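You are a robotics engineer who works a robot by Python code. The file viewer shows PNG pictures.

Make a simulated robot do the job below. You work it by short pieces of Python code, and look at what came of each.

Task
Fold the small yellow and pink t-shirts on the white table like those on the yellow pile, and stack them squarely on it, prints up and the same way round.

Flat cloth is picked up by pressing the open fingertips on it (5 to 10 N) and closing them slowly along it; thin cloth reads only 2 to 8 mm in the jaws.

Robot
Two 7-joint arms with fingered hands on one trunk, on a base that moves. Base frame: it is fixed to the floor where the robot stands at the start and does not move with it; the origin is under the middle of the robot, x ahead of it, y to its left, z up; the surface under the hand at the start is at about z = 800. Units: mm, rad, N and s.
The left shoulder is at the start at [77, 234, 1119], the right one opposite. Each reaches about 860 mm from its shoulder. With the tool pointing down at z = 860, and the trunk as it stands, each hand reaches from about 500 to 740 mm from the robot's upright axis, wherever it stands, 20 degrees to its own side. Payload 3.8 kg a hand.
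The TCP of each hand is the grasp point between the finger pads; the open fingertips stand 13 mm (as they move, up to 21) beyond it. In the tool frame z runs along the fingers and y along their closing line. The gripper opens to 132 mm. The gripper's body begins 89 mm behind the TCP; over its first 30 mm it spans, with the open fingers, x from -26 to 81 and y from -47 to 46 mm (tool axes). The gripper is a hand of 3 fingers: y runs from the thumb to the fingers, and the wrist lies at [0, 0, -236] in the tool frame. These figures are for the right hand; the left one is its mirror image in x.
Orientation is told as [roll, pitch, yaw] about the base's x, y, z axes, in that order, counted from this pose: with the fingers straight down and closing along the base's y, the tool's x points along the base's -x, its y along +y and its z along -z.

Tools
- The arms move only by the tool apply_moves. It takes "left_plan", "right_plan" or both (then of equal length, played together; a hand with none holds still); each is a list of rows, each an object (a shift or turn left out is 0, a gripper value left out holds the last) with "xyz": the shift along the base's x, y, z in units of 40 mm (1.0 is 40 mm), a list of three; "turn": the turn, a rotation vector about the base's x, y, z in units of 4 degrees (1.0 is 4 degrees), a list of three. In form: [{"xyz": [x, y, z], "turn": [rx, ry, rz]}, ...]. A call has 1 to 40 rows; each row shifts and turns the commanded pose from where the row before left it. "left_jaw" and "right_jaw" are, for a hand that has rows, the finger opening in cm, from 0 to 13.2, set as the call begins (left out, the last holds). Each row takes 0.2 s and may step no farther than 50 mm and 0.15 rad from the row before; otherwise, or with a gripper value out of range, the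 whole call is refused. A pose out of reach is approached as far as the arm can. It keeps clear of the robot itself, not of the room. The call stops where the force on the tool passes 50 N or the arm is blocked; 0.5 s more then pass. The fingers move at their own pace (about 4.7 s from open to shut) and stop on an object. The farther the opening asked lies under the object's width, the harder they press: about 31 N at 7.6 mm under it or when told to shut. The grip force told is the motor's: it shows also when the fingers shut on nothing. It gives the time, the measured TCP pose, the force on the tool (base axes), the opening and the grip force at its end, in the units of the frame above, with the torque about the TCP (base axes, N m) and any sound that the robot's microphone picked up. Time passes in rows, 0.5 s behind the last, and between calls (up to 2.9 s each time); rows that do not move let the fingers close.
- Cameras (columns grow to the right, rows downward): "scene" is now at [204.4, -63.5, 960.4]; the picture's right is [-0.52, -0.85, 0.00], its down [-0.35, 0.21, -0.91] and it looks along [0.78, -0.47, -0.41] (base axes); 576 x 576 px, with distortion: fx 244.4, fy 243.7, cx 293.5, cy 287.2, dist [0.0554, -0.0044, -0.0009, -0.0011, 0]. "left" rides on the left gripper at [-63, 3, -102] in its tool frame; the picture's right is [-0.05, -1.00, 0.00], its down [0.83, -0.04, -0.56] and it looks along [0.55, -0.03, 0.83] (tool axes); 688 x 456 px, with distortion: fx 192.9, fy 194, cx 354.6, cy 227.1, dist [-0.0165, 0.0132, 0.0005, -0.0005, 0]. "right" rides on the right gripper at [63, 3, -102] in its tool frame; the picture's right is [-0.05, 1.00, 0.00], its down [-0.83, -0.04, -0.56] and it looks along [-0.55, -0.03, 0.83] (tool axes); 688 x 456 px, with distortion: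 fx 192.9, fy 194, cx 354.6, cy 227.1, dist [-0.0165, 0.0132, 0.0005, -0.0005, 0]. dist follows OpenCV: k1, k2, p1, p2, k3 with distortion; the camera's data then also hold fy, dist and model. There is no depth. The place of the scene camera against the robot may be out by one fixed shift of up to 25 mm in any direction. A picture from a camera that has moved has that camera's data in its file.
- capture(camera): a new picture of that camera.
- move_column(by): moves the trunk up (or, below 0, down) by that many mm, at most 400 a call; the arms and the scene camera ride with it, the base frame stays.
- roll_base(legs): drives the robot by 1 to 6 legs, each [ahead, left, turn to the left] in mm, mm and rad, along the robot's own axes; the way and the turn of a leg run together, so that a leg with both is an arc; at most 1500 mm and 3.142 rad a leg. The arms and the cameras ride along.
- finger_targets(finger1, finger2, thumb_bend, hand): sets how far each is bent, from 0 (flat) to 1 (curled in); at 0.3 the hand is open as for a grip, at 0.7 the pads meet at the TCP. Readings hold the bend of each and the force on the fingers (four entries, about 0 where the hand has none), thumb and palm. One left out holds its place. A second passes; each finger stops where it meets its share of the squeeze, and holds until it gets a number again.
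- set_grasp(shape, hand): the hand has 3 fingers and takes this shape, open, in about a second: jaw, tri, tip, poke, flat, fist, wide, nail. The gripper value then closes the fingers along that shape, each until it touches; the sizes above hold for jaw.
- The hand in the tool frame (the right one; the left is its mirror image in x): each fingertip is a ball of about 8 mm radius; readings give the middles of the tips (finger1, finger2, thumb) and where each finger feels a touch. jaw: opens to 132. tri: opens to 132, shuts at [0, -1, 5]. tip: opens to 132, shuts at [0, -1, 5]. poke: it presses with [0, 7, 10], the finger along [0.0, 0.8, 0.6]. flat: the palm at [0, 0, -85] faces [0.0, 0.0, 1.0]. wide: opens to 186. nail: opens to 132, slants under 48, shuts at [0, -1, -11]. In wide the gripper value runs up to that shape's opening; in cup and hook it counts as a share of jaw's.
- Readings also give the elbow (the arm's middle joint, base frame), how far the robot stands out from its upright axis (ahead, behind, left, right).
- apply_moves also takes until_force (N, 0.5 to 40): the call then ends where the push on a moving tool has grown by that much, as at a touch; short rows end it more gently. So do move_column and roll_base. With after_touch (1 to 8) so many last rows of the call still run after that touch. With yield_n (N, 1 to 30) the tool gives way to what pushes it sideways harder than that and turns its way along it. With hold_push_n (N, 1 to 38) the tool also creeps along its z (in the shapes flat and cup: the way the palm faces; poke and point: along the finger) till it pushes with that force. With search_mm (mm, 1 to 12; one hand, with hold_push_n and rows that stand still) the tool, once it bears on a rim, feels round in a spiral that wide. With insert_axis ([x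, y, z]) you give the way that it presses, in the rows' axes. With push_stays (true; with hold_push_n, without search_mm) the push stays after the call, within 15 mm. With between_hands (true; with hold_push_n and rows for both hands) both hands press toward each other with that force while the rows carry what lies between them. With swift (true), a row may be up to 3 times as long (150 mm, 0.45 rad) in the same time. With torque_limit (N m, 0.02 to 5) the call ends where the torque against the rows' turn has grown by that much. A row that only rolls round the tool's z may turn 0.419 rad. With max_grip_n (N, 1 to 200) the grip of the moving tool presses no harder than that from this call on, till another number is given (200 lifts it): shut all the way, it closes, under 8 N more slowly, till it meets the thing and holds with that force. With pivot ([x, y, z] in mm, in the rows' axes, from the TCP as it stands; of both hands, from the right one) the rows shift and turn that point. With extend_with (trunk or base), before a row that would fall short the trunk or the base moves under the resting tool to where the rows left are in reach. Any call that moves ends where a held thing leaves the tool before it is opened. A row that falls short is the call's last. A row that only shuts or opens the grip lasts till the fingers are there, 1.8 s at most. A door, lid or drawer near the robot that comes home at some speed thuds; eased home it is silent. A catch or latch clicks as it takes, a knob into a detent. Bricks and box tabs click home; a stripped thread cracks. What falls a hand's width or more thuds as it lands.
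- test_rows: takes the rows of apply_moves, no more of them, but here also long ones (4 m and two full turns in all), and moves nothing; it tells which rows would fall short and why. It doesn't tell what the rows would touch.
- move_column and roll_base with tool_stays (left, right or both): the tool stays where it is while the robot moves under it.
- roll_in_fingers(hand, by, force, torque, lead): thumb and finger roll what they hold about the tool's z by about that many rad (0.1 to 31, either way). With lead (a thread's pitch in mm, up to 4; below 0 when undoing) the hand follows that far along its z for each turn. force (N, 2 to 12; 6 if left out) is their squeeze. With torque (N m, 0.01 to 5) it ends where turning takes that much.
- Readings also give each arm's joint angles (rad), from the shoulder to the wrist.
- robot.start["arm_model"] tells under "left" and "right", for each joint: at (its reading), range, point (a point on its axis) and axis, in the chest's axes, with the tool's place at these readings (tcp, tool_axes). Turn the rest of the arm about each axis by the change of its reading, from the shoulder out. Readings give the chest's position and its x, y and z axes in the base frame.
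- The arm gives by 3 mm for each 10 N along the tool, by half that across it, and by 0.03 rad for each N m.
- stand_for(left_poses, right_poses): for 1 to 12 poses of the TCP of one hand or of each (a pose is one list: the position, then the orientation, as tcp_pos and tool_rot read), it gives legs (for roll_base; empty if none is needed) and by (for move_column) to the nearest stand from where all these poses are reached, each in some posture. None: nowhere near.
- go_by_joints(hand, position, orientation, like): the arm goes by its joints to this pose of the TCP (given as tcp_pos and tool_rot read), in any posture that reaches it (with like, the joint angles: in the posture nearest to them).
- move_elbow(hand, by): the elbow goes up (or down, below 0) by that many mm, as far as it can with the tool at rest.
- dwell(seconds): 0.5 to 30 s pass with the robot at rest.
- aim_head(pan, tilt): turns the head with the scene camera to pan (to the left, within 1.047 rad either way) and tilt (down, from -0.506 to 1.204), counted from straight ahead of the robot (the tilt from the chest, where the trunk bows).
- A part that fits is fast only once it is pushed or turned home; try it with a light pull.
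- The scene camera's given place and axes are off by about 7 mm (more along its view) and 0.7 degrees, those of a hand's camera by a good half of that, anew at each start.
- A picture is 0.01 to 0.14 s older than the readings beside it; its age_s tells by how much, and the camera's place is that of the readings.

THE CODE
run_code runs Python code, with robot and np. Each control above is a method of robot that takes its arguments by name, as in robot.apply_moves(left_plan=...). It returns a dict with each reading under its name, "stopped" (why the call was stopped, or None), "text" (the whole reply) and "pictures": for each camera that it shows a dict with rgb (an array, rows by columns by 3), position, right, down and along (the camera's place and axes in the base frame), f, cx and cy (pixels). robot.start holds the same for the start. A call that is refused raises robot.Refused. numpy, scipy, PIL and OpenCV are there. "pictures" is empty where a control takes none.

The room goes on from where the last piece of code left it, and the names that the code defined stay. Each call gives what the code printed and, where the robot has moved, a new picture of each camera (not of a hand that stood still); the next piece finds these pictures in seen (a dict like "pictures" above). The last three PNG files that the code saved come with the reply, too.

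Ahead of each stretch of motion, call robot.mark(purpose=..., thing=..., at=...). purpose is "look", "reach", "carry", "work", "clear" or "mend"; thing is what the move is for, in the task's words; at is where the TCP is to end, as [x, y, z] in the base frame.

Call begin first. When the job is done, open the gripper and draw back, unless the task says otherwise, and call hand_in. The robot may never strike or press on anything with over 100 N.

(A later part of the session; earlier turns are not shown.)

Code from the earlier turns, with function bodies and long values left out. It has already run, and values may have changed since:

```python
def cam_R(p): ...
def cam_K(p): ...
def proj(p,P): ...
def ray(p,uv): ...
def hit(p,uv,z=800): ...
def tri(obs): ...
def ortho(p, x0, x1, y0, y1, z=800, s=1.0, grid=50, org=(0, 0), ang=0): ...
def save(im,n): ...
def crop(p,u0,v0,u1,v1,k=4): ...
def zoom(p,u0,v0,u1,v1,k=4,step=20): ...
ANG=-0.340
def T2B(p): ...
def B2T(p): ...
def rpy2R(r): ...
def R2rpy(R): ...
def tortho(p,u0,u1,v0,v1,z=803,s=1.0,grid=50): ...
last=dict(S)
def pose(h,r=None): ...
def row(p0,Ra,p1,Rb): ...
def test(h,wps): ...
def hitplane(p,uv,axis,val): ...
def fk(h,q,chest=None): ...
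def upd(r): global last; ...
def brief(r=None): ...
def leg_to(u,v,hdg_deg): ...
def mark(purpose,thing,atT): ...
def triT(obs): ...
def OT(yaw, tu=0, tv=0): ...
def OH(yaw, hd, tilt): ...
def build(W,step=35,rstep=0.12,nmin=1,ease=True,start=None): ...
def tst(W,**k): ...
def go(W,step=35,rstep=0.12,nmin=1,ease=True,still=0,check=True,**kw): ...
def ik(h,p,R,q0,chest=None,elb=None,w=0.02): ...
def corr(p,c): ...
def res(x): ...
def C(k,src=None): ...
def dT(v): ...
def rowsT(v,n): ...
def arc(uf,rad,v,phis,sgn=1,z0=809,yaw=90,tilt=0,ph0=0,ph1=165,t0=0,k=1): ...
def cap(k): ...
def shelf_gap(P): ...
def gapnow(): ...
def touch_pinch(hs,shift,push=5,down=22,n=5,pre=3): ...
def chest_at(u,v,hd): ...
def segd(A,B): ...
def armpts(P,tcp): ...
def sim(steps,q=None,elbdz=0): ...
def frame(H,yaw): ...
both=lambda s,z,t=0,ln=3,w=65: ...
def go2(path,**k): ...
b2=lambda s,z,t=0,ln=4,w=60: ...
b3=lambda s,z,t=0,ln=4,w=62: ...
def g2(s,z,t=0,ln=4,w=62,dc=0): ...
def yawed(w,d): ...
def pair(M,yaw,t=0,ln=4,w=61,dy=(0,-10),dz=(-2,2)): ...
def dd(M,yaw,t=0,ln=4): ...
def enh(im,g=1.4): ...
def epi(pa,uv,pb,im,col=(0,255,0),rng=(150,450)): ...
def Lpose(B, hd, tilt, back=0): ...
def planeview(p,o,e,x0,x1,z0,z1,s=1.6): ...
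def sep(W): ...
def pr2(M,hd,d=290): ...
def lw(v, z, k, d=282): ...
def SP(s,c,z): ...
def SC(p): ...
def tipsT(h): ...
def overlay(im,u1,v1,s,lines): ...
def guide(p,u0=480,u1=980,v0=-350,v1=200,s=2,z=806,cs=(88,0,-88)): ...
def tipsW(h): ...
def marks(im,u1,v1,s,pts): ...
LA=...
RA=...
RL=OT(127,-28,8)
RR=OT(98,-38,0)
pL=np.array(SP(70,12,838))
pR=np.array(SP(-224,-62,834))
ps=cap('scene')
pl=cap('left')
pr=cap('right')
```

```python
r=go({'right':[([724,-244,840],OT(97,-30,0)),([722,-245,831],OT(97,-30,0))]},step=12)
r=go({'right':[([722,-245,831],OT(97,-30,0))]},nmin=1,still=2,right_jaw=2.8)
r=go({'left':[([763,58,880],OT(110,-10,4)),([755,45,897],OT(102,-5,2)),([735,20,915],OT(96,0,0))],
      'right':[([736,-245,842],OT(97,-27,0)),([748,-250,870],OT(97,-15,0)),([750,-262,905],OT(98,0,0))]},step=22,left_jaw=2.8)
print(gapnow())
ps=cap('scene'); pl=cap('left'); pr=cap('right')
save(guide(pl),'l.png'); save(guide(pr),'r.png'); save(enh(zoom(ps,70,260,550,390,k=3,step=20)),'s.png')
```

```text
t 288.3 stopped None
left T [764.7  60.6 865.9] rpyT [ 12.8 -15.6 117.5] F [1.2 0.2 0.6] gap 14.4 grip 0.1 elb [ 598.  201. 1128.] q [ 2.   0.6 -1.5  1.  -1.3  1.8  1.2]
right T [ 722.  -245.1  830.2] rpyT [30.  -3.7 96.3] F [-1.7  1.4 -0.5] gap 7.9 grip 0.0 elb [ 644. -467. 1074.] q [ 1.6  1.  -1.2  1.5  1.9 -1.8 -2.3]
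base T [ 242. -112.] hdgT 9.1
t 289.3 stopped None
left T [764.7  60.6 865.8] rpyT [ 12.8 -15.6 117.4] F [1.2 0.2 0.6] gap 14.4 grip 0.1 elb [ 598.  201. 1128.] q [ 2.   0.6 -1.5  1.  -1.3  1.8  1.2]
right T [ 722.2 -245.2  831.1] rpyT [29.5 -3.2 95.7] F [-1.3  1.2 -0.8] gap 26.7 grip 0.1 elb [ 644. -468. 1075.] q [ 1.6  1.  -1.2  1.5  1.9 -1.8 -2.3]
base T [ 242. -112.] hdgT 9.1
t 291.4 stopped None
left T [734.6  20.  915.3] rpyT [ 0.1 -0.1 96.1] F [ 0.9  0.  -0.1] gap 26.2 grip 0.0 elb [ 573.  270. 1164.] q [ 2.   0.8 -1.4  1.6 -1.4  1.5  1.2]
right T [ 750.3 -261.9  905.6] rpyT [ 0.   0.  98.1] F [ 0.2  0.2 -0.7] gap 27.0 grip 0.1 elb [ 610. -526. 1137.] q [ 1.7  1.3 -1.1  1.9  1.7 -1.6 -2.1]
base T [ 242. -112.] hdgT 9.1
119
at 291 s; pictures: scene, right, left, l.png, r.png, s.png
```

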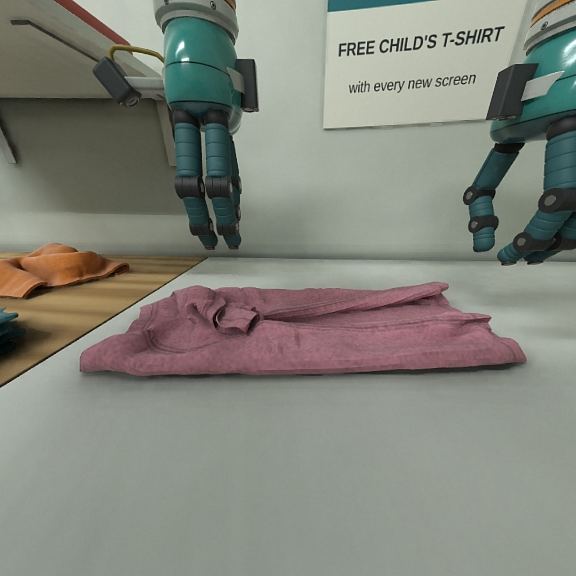

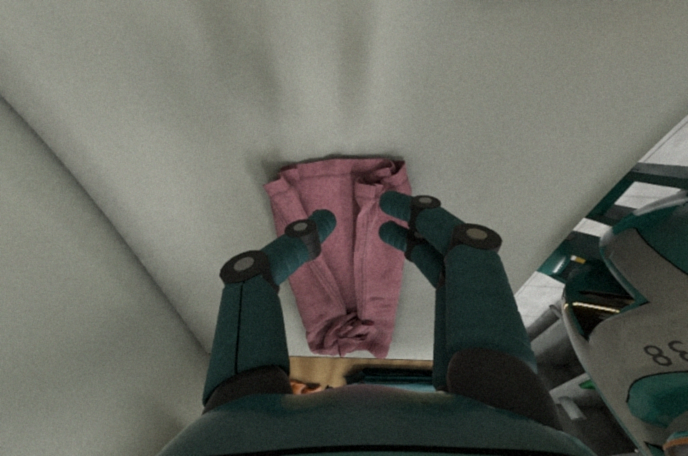

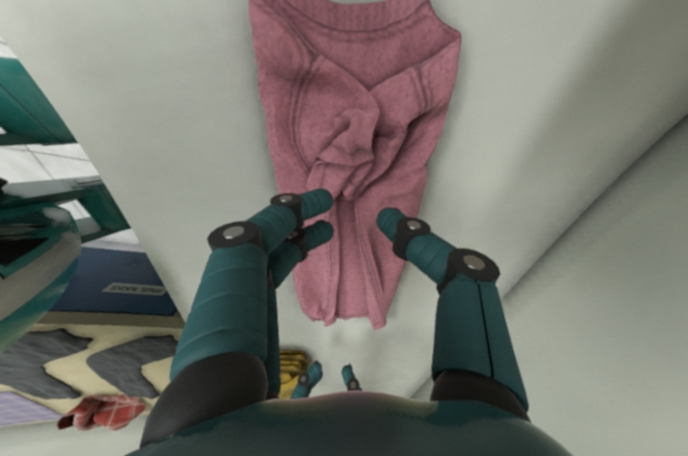

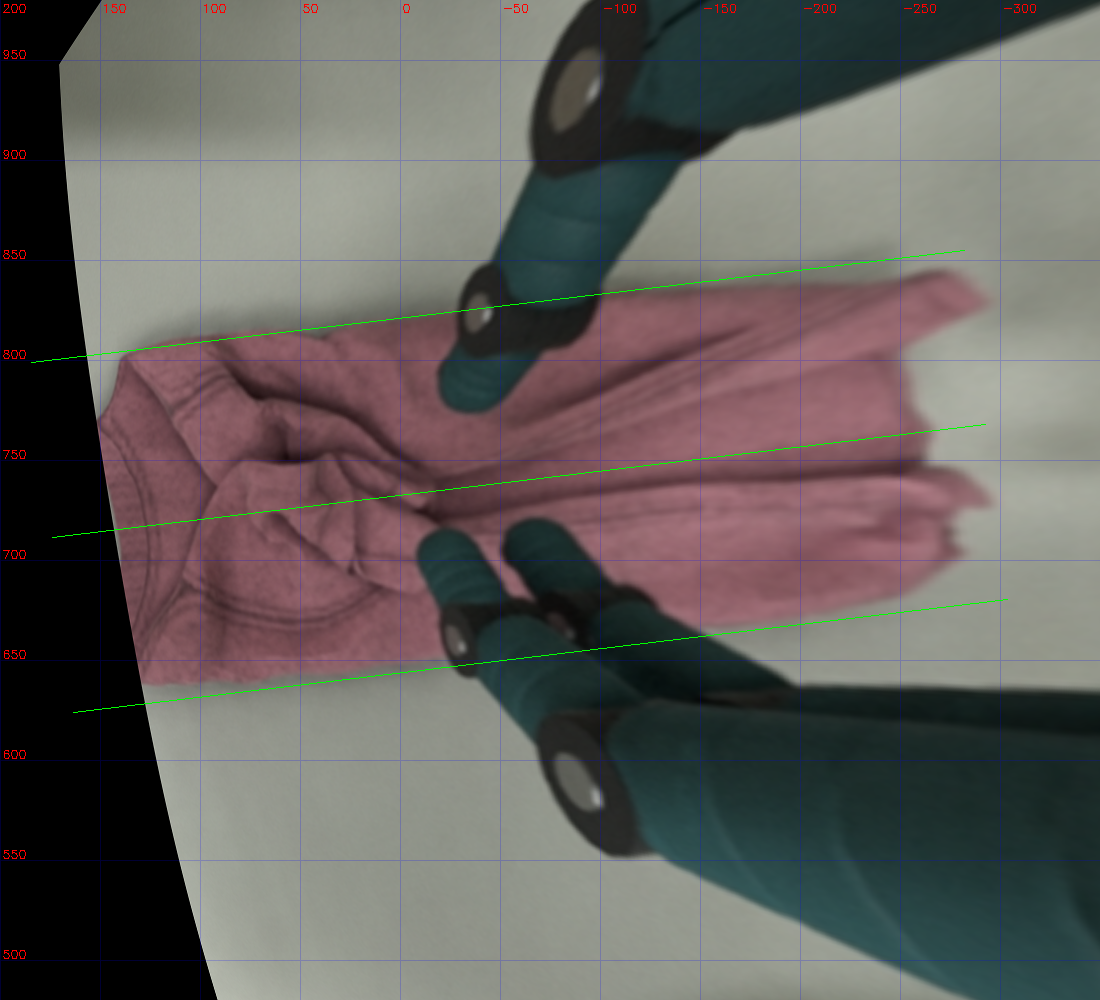

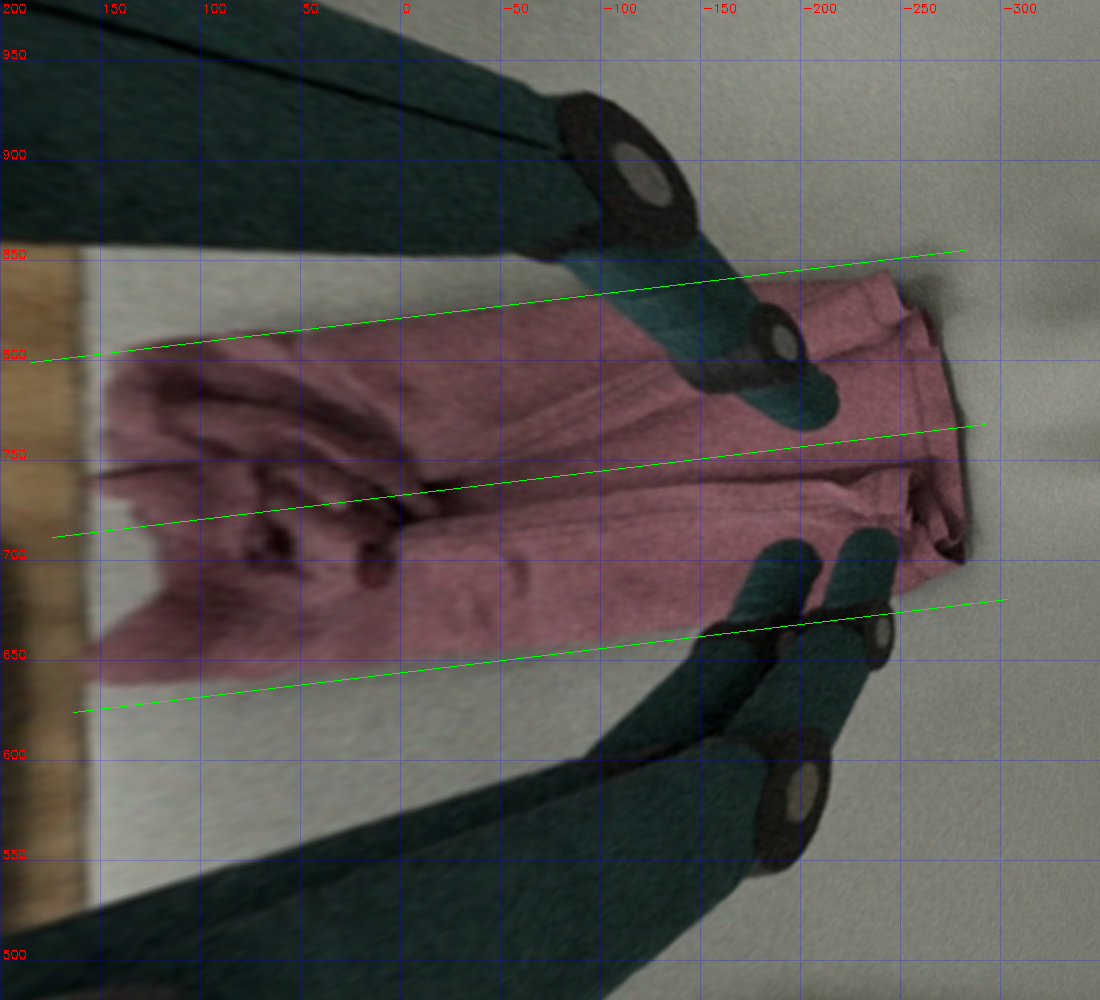

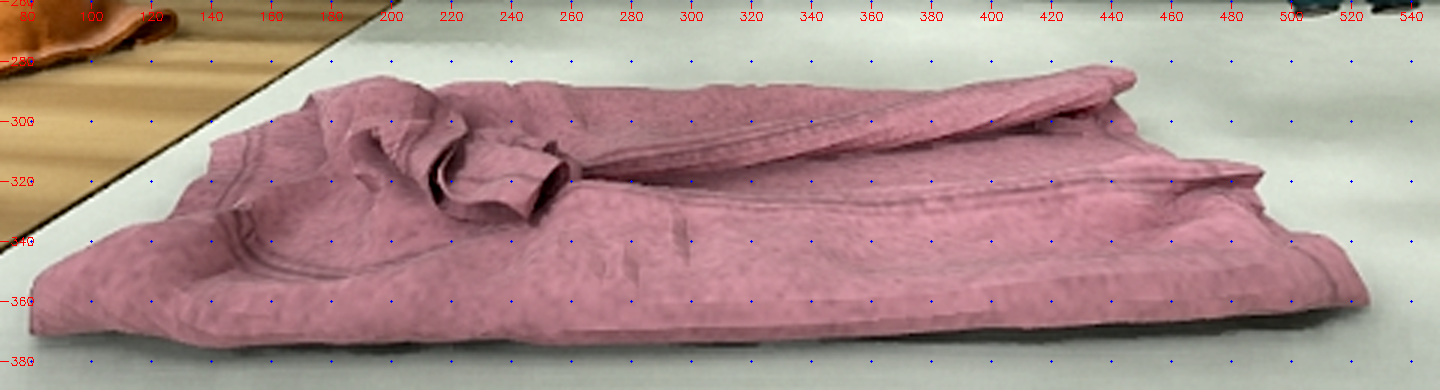

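```python
PS4,PL4,PR4=ps,pl,pr
save(enh(zoom(pl,280,60,420,210,k=7,step=10)),'l.png'); save(enh(zoom(ps,160,275,280,350,k=10,step=10)),'s.png'); save(enh(zoom(pr,250,140,430,240,k=7,step=10)),'r.png')
```

```text
at 291 s; pictures: l.png, s.png, r.png
```

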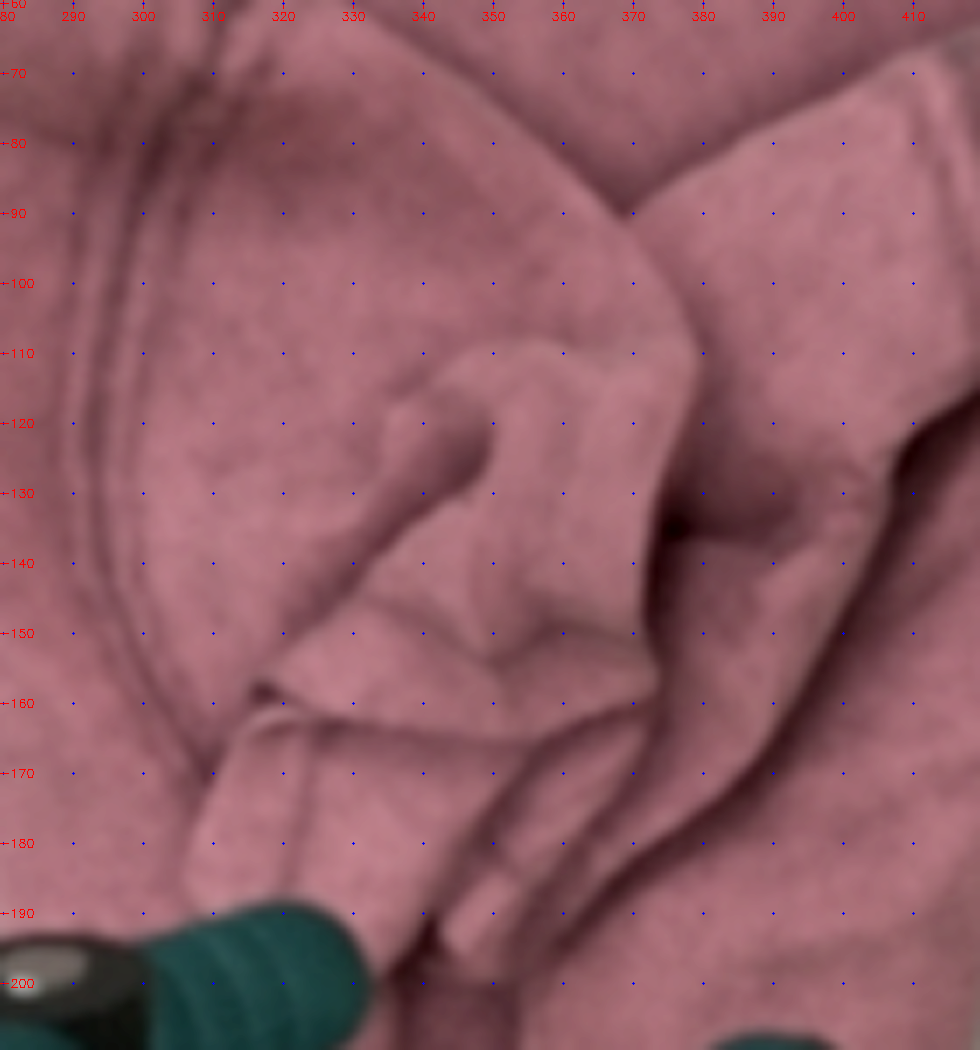

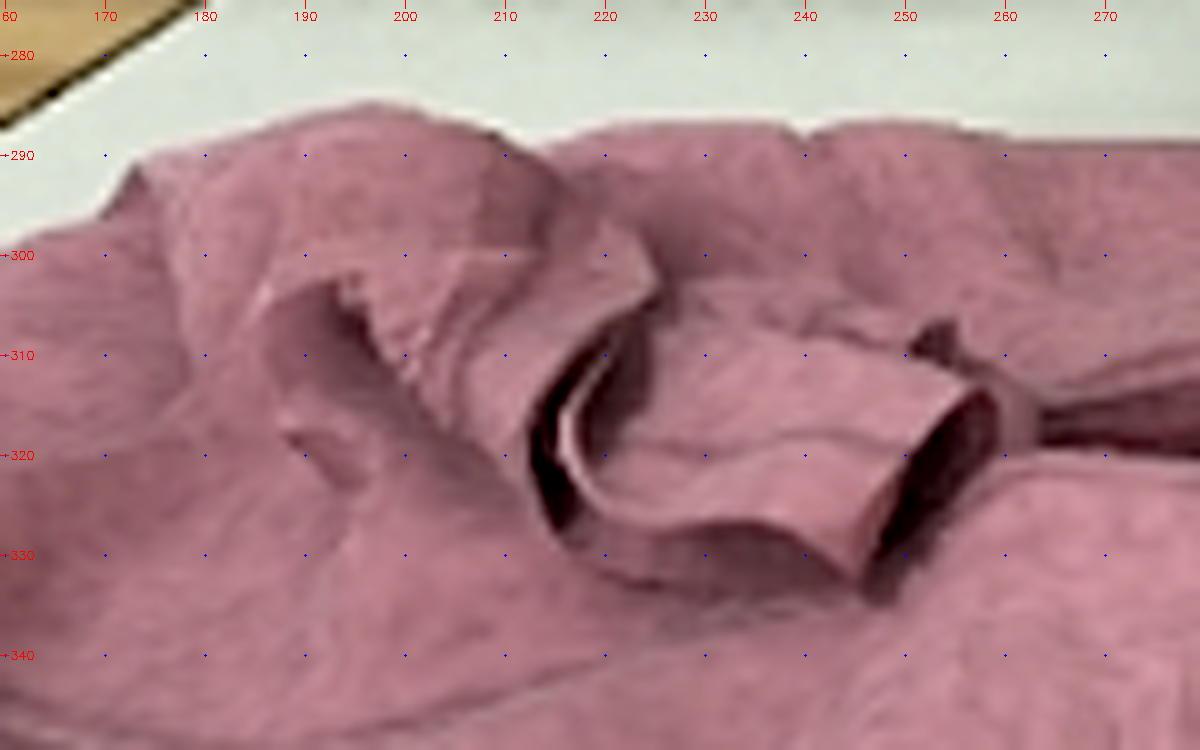

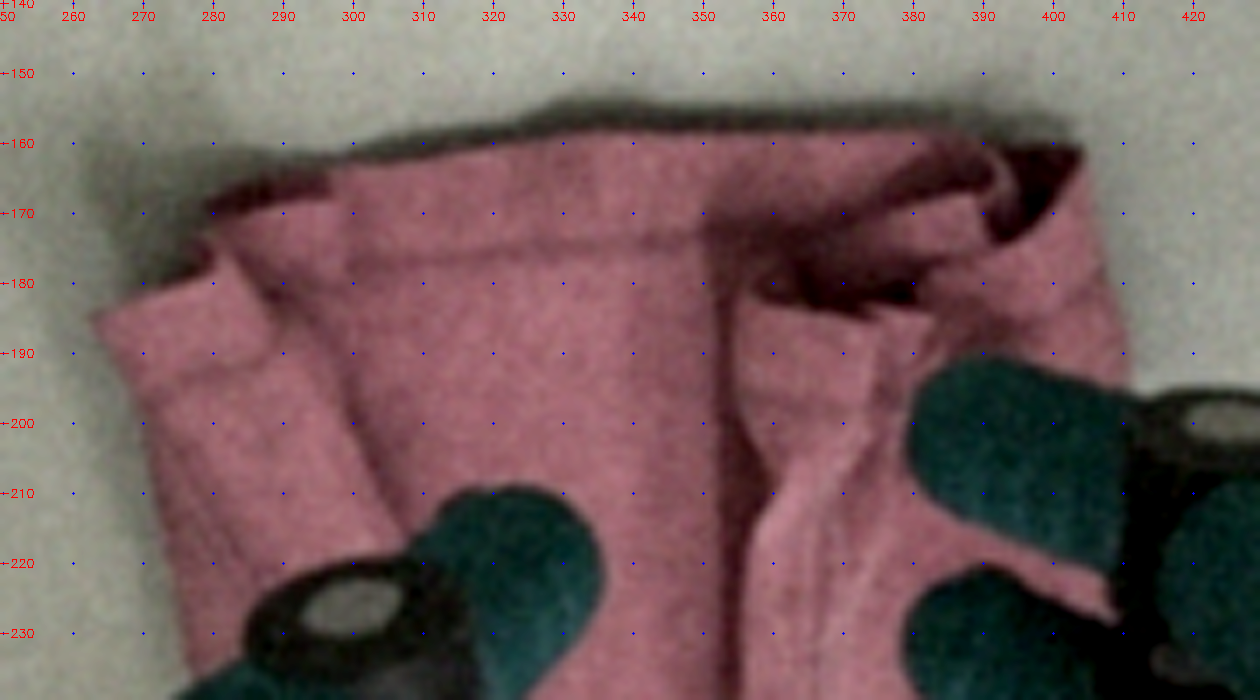

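```python
print('cuff kink low',triT([(PL4,(316,158)),(PS4,(215,327))]))
print('cuff top',triT([(PL4,(352,165)),(PS4,(224,304))]))
print('top corner?',triT([(PL4,(373,157)),(PS4,(221,297))]))
print('lower corner',triT([(PL4,(306,187)),(PS4,(245,333))]))
print('sleeve fold top',triT([(PL4,(379,110)),(PS4,(186,303))]))
print('far tent',triT([(PL4,(406,128)),(PS4,(197,285))]))
print('far hem roll',triT([(PR4,(263,185)),(PS4,(447,284))]))
print('near flap corner',triT([(PR4,(355,182)),(PS4,(487,315))]))
print('near fold hem',triT([(PR4,(404,160)),(PS4,(526,361))]))
print('near shoulder corner',triT([(pl,(250,2)),(PS4,(80,370))]))
for h in ('left','right'): print(last[h+'_shape'])
```

```text
cuff kink low (array([694.6,  30.1, 820.5]), [array([-0.7, -1.5]), array([ 1.4, -0.5])])
cuff top (array([730.4,  32.1, 830.2]), [array([-0.7, -1.9]), array([ 1.5, -0.6])])
top corner? (array([748.6,  42.8, 830.5]), [array([-0.7, -2. ]), array([ 1.5, -0.6])])
lower corner (array([686.2,  -3.7, 819.5]), [array([-0., -0.]), array([ 0.1, -0. ])])
sleeve fold top (array([744.1,  83.4, 823.6]), [array([-2.4, -6.9]), array([ 4.7, -1.3])])
far tent (array([766.4,  76. , 840.4]), [array([-2.6, -8.5]), array([ 5.1, -1.8])])
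far hem roll (array([ 830.8, -257.2,  827.3]), [array([ 3.6, -4.3]), array([-3.1, -2.6])])
near flap corner (array([ 744.9, -263.2,  822.2]), [array([ 1.6, -1.7]), array([-2.3, -1.1])])
near fold hem (array([ 696.9, -279.7,  797.5]), [array([-1.2,  1. ]), array([2.2, 0.8])])
near shoulder corner (array([637.8, 130.2, 806.4]), [array([-2.9, -4.7]), array([ 3.5, -0.2])])
jaw
jaw
at 291 s; pictures: none, as the robot has not moved
```

```python
mark('work','pink t-shirt near sleeve, smooth it',[820,18,860])
def tipose(tip,R,off): return (list(np.array(tip,float)-B2Tdir(R)@np.array(off)),R)
def B2Tdir(R):
    c,s=np.cos(-ANG),np.sin(-ANG)
    return np.array([[c,-s,0],[s,c,0],[0,0,1]])@R
print(B2Tdir(OT(97,22,0)))
RS=OT(95,22,0); off=[0,33,6]
r=go({'left':[tipose([672,13,860],OT(95,16,0),off),tipose([668,13,830],RS,off)]},step=30,left_jaw=5.0)
print(tipsW('left'),tipsT('left'))
ps=cap('scene'); pl=cap('left')
save(enh(zoom(ps,120,240,300,380,k=7,step=10)),'s.png'); save(marks(tortho(pl,620,820,-60,140,s=5,z=815,grid=20),820,140,5,tipsW('left')),'l.png')
```

```text
[[ 0.1 -0.9  0.4]
 [-1.  -0.1  0. ]
 [ 0.  -0.4 -0.9]]
t 292.6 stopped None
left T [696.3  15.9 847.3] rpyT [-22.3   2.2  94.3] F [ 0.3 -0.4 -0.5] gap 48.9 grip 0.0 elb [ 558.  303. 1139.] q [ 1.9  0.9 -1.5  2.1 -2.   1.3  1.7]
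right T [ 750.1 -261.9  905.2] rpyT [ 0.3  0.  98.1] F [ 0.1  0.3 -0.3] gap 27.0 grip 0.1 elb [ 610. -525. 1138.] q [ 1.7  1.3 -1.1  1.9  1.7 -1.6 -2.1]
base T [ 242. -112.] hdgT 9.1
[array([667.2,  25.2, 829. ]), array([669.4,   0.8, 831.2]), array([729.5,  18.5, 856.2])] [[-12.1, 32.9, 5.8], [12.4, 32.1, 4.8], [0.2, -34.2, 4.4]]
at 293 s; pictures: scene, left, s.png, l.png
```

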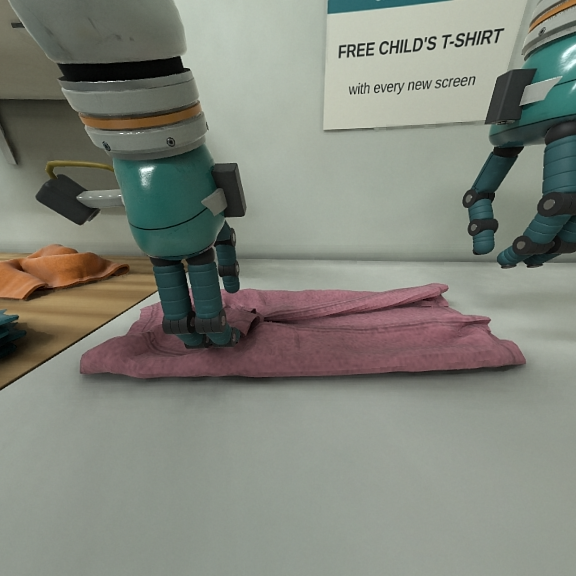

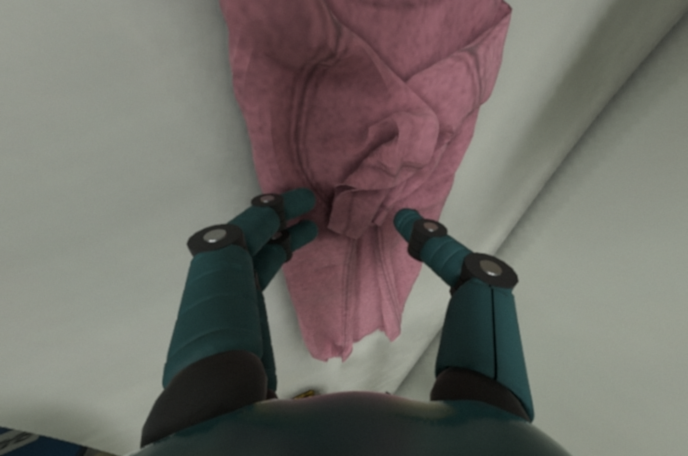

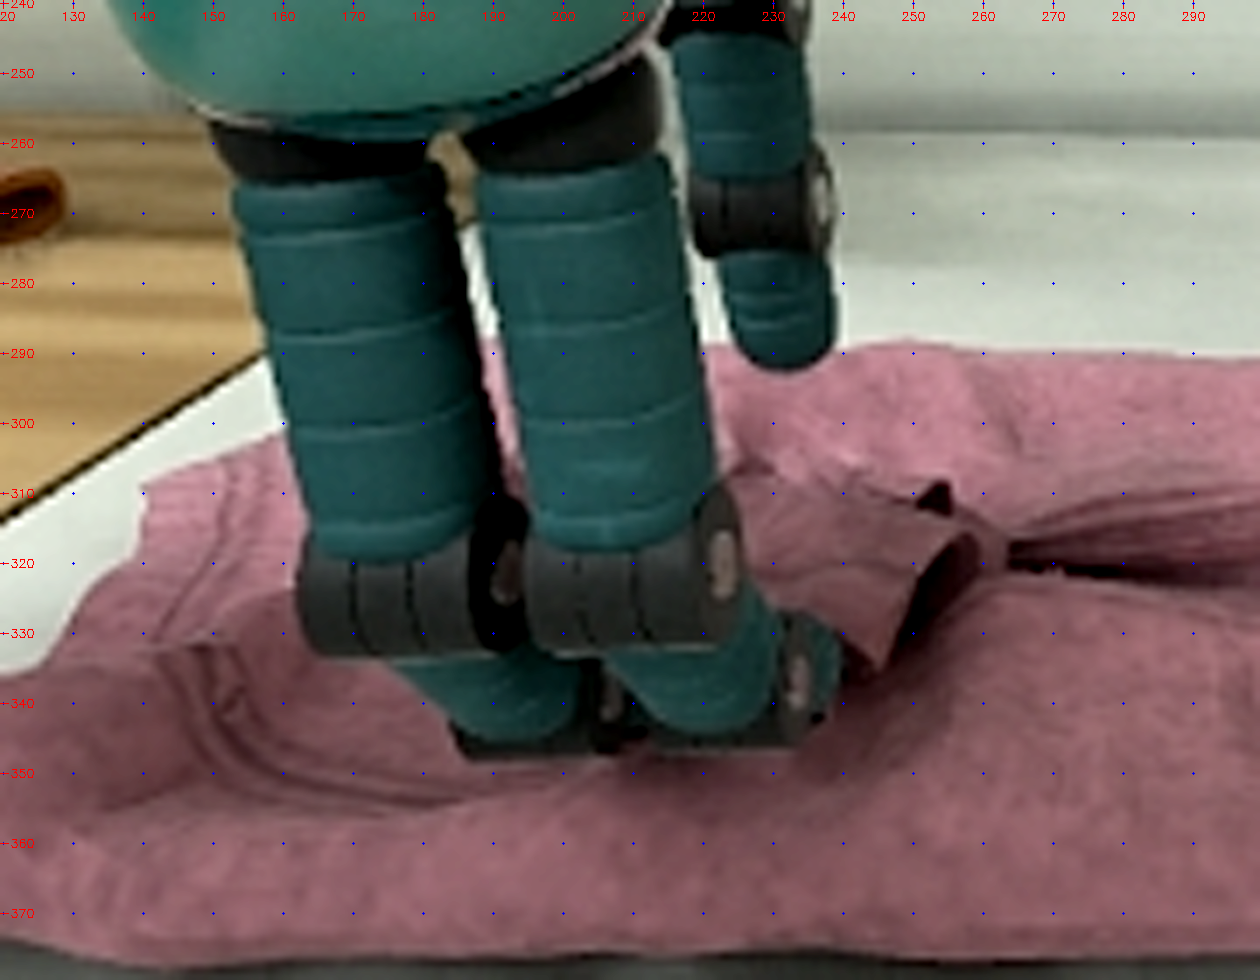

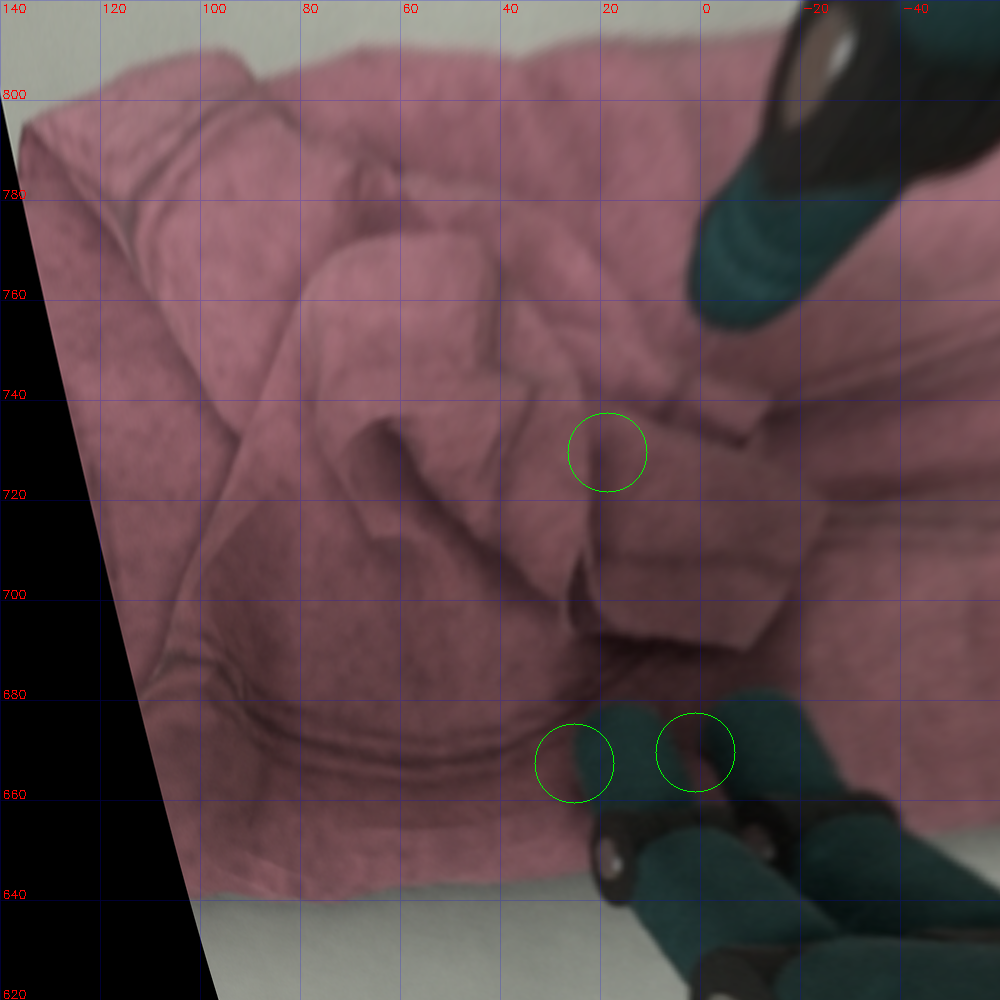

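```python
RS=OT(95,15,0); off=[0,53,6]
r=go({'left':[tipose([672,14,826],RS,off)]},nmin=5,ease=False,left_jaw=9.0)
r=go({'left':[tipose([679,14,818],RS,off),tipose([702,14,818],RS,off),tipose([735,16,827],RS,off)]},step=10)
print(tipsW('left'))
ps=cap('scene'); pl=cap('left')
save(enh(zoom(ps,120,240,300,380,k=7,step=10)),'s.png'); save(marks(tortho(pl,620,820,-60,140,s=5,z=815,grid=20),820,140,5,tipsW('left')),'l.png')
```

```text
t 294.0 stopped None
left T [721.4  18.  845.7] rpyT [-14.9   0.9  94.8] F [ 0.3 -0.2 -0.5] gap 89.2 grip 0.0 elb [ 564.  293. 1139.] q [ 1.9  0.9 -1.5  1.9 -1.8  1.3  1.5]
right T [ 750.3 -261.8  905.6] rpyT [ 0.2  0.  98.2] F [ 0.   0.2 -0.4] gap 27.0 grip 0.1 elb [ 610. -525. 1138.] q [ 1.7  1.3 -1.1  1.9  1.7 -1.6 -2.1]
base T [ 242. -112.] hdgT 9.1
t 296.0 stopped None
left T [785.3  20.7 846.2] rpyT [-14.9   1.5  94.9] F [ 0.3 -0.4 -0.5] gap 89.2 grip 0.2 elb [ 574.  274. 1130.] q [ 1.9  0.8 -1.5  1.7 -1.8  1.3  1.3]
right T [ 750.2 -261.7  905.6] rpyT [ 0.2  0.  98.2] F [ 0.   0.2 -0.3] gap 27.0 grip 0.0 elb [ 610. -525. 1138.] q [ 1.7  1.3 -1.1  1.9  1.7 -1.6 -2.1]
base T [ 242. -112.] hdgT 9.1
[array([734.5,  28.2, 827.6]), array([736.4,   3.6, 827.8]), array([838.4,  25. , 855.7])]
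at 296 s; pictures: scene, left, s.png, l.png
```

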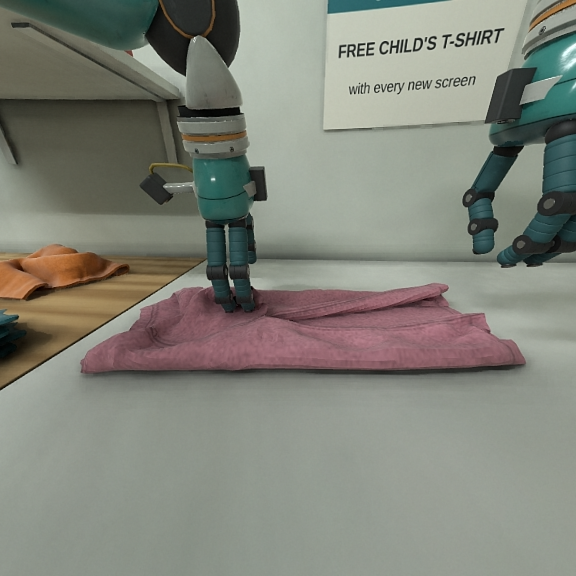

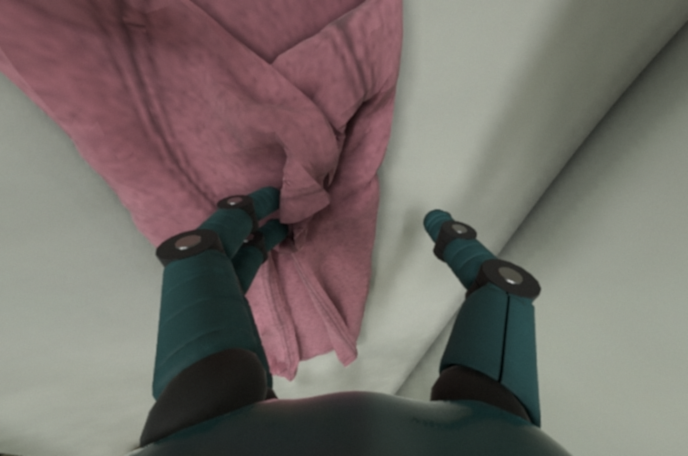

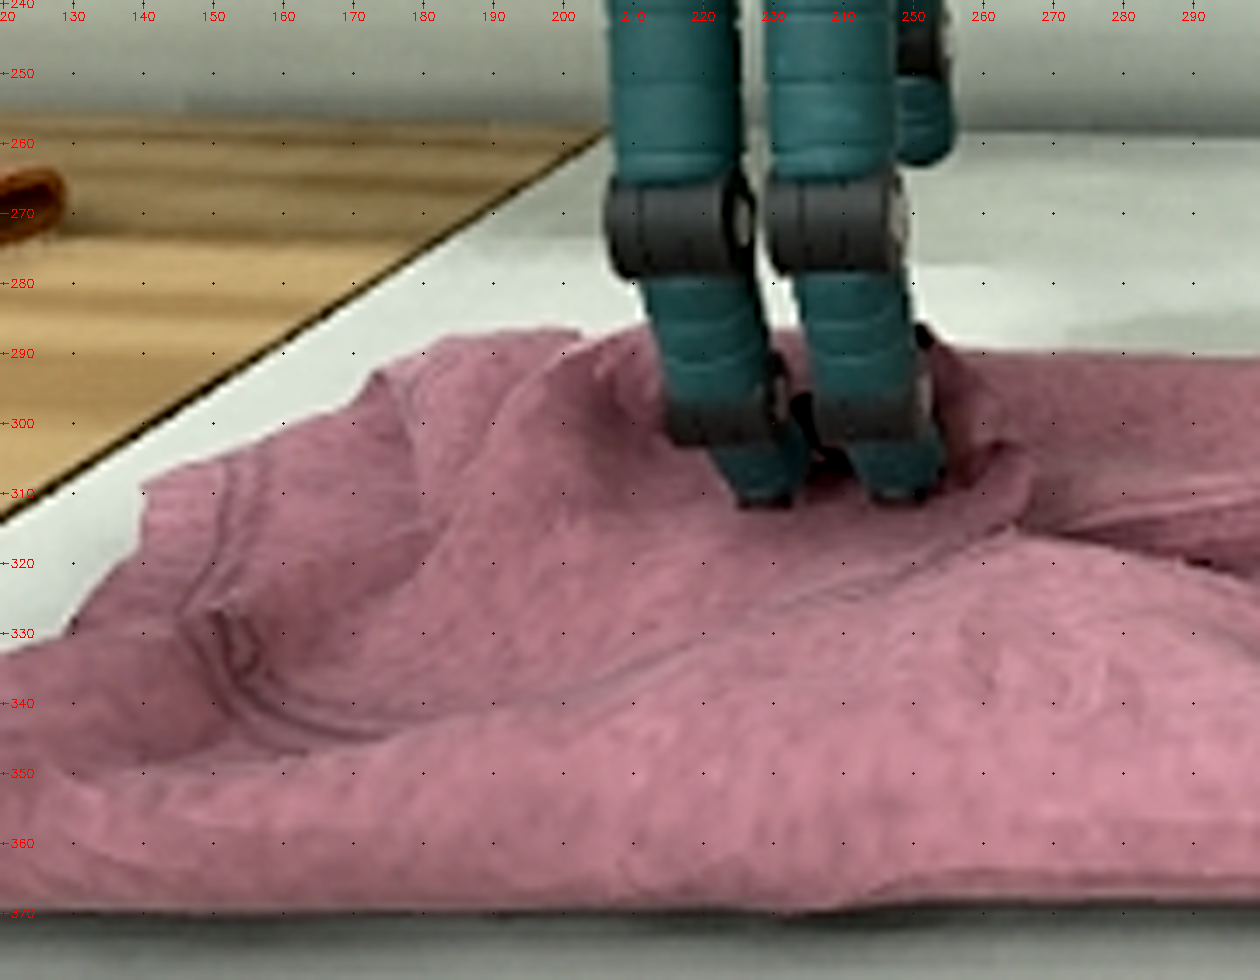

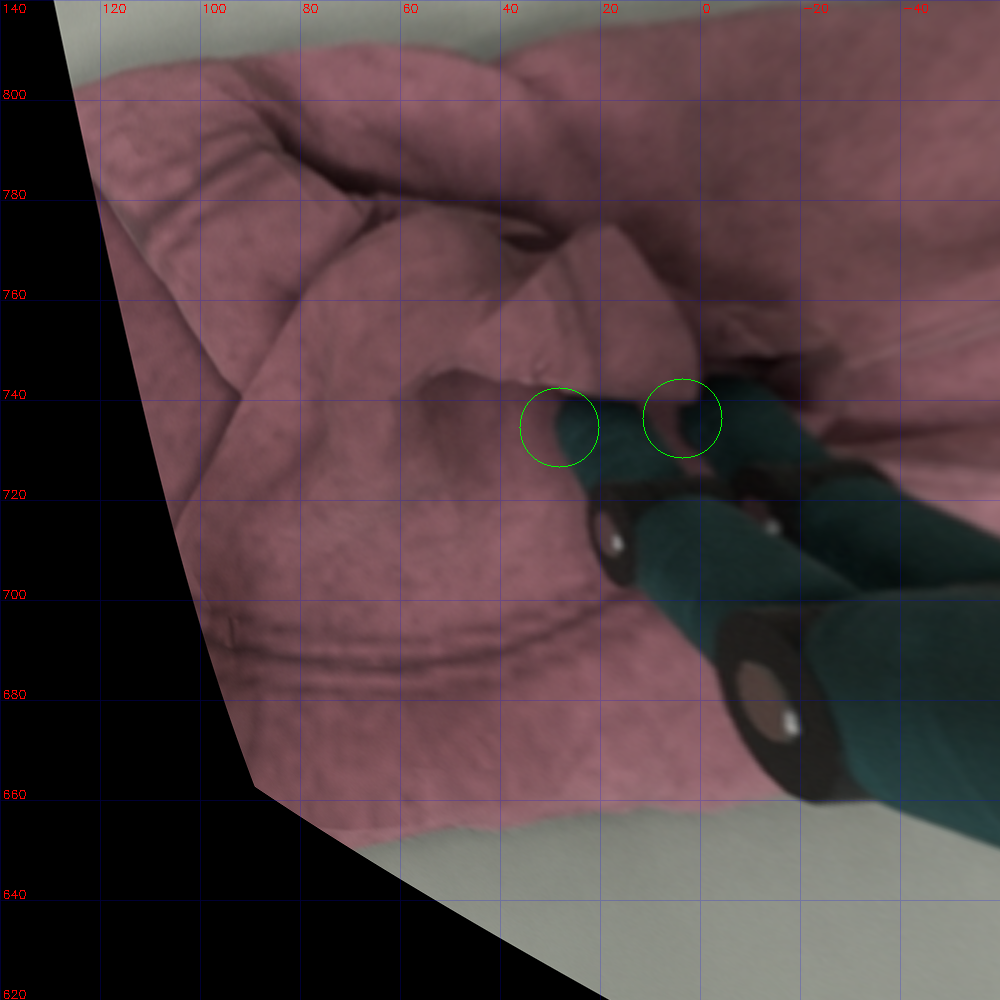

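```python
r=go({'left':[tipose([739,17,840],RS,off),tipose([755,18,853],RS,off),tipose([790,20,860],RS,off),tipose([805,20,885],OT(95,10,0),off)]},step=12)
print(tipsW('left'),gapnow())
ps=cap('scene'); pl=cap('left')
save(enh(zoom(ps,70,240,330,390,k=5,step=10)),'s.png'); save(guide(pl,600,860,-100,180,s=4,z=810),'l.png')
```

```text
t 298.4 stopped None
left T [855.   24.1 899.9] rpyT [-9.9  1.  94.9] F [ 0.5 -0.2 -0.4] gap 89.2 grip 0.1 elb [ 591.  224. 1148.] q [ 2.   0.6 -1.4  1.2 -1.6  1.4  0.9]
right T [ 750.3 -261.8  905.6] rpyT [ 0.2  0.  98.2] F [ 0.   0.2 -0.3] gap 27.0 grip 0.0 elb [ 610. -525. 1138.] q [ 1.7  1.3 -1.1  1.9  1.7 -1.6 -2.1]
base T [ 242. -112.] hdgT 9.1
[array([802.8,  31.8, 885.8]), array([804.7,   7.1, 885.8]), array([908.8,  28.4, 904.8])] 93
at 298 s; pictures: scene, left, s.png, l.png
```

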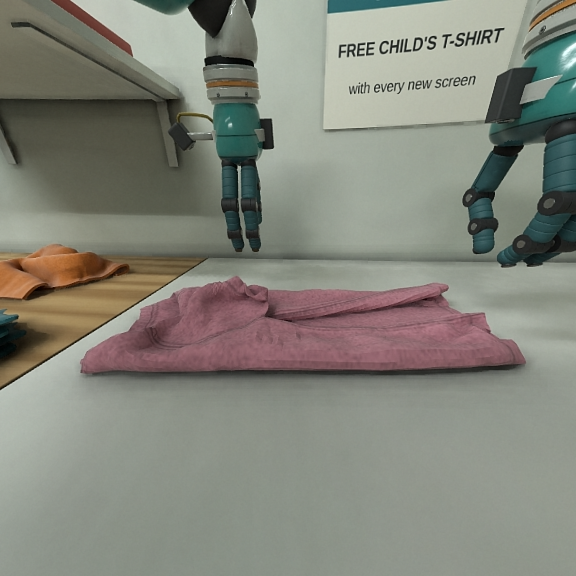

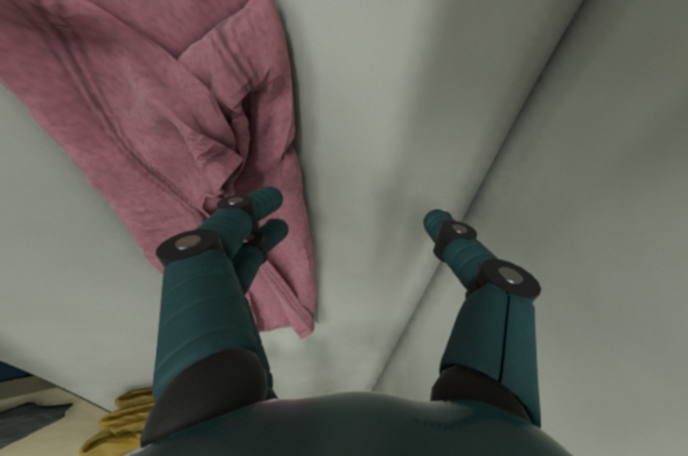

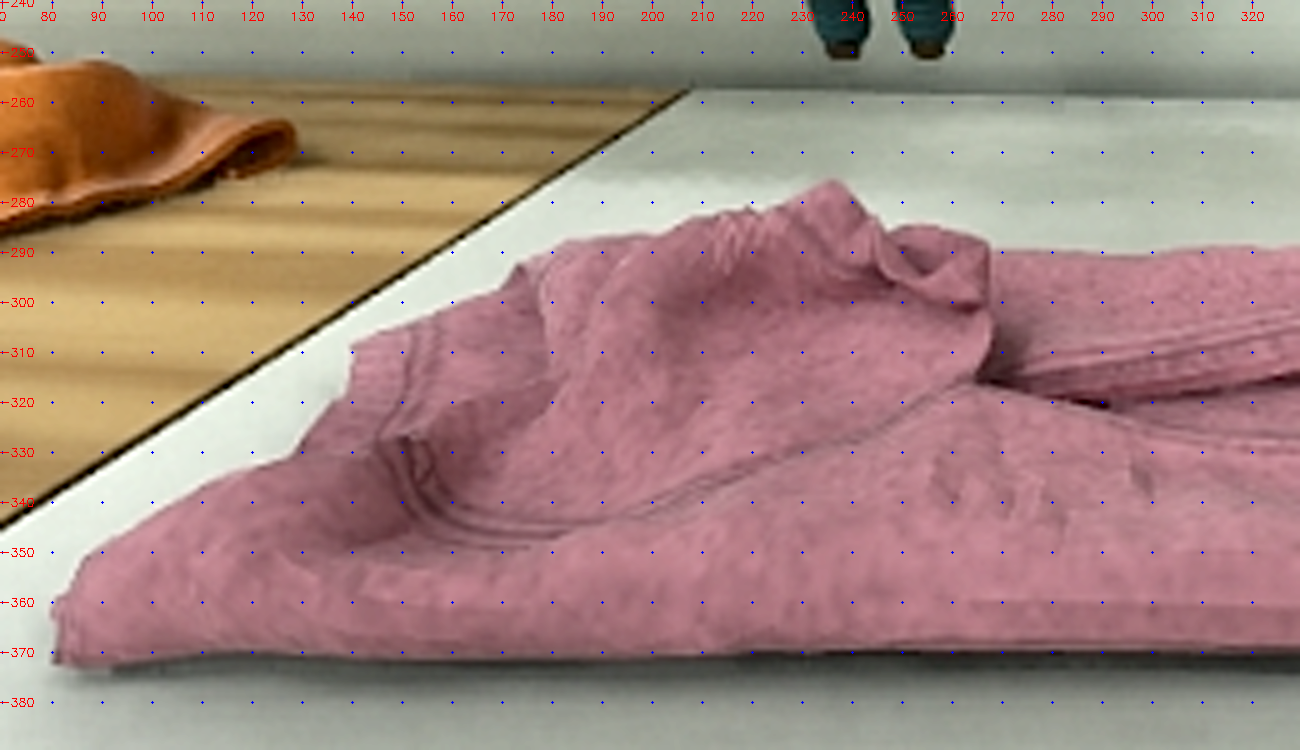

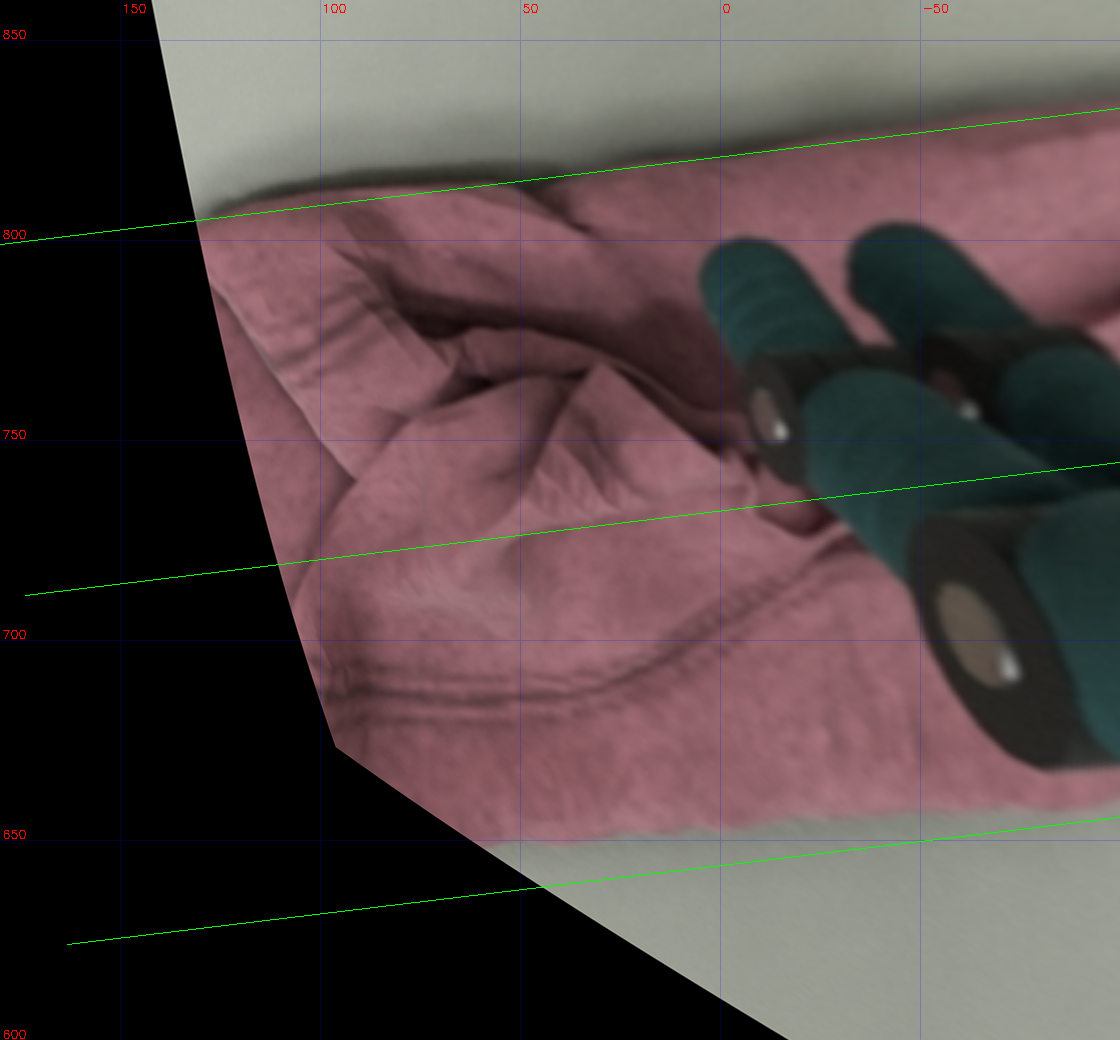

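```python
mark('work','pink t-shirt sleeves, pat flat',[783,33,833])
RP=OT(96,40,0)
r=go({'left':[([800,30,895],OT(96,30,0)),([783,33,872],RP)]},step=14,left_jaw=0,still=3)
def press(h,down,f=6,n=None,**k):
    n=n or int(down/4)+1
    rows=[{'xyz':[0,0,-down/n/40]} for _ in range(n)]
    r=upd(robot.apply_moves(**{h+'_plan':rows},until_force=f,**k)); print(r['stopped']); brief(); return r
r=press('left',48,6)
ps=cap('scene'); pl=cap('left')
save(enh(zoom(ps,70,240,330,390,k=5,step=10)),'s.png')
```

```text
t 300.9 stopped None
left T [783.5  34.1 872.6] rpyT [-39.8   3.6  95. ] F [ 0.2 -0.8 -0.6] gap 31.2 grip 0.1 elb [ 554.  308. 1138.] q [ 1.9  0.9 -1.6  2.1 -2.4  1.3  1.7]
right T [ 750.2 -261.7  905.7] rpyT [ 0.2  0.  98.2] F [ 0.2  0.4 -0.4] gap 27.0 grip 0.0 elb [ 610. -525. 1138.] q [ 1.7  1.3 -1.1  1.9  1.7 -1.6 -2.1]
base T [ 242. -112.] hdgT 9.1
None
t 304.1 stopped None
left T [783.7  33.6 823.6] rpyT [-39.7   3.5  95. ] F [ 0.2 -0.7 -0.2] gap 0.0 grip 30.5 elb [ 559.  304. 1107.] q [ 1.8  0.9 -1.6  2.  -2.5  1.2  1.8]
right T [ 750.2 -261.7  905.6] rpyT [ 0.2  0.  98.2] F [ 0.1  0.3 -0.4] gap 27.0 grip 0.2 elb [ 610. -526. 1137.] q [ 1.7  1.3 -1.1  1.9  1.7 -1.6 -2.1]
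base T [ 242. -112.] hdgT 9.1
at 304 s; pictures: scene, left, s.png
```

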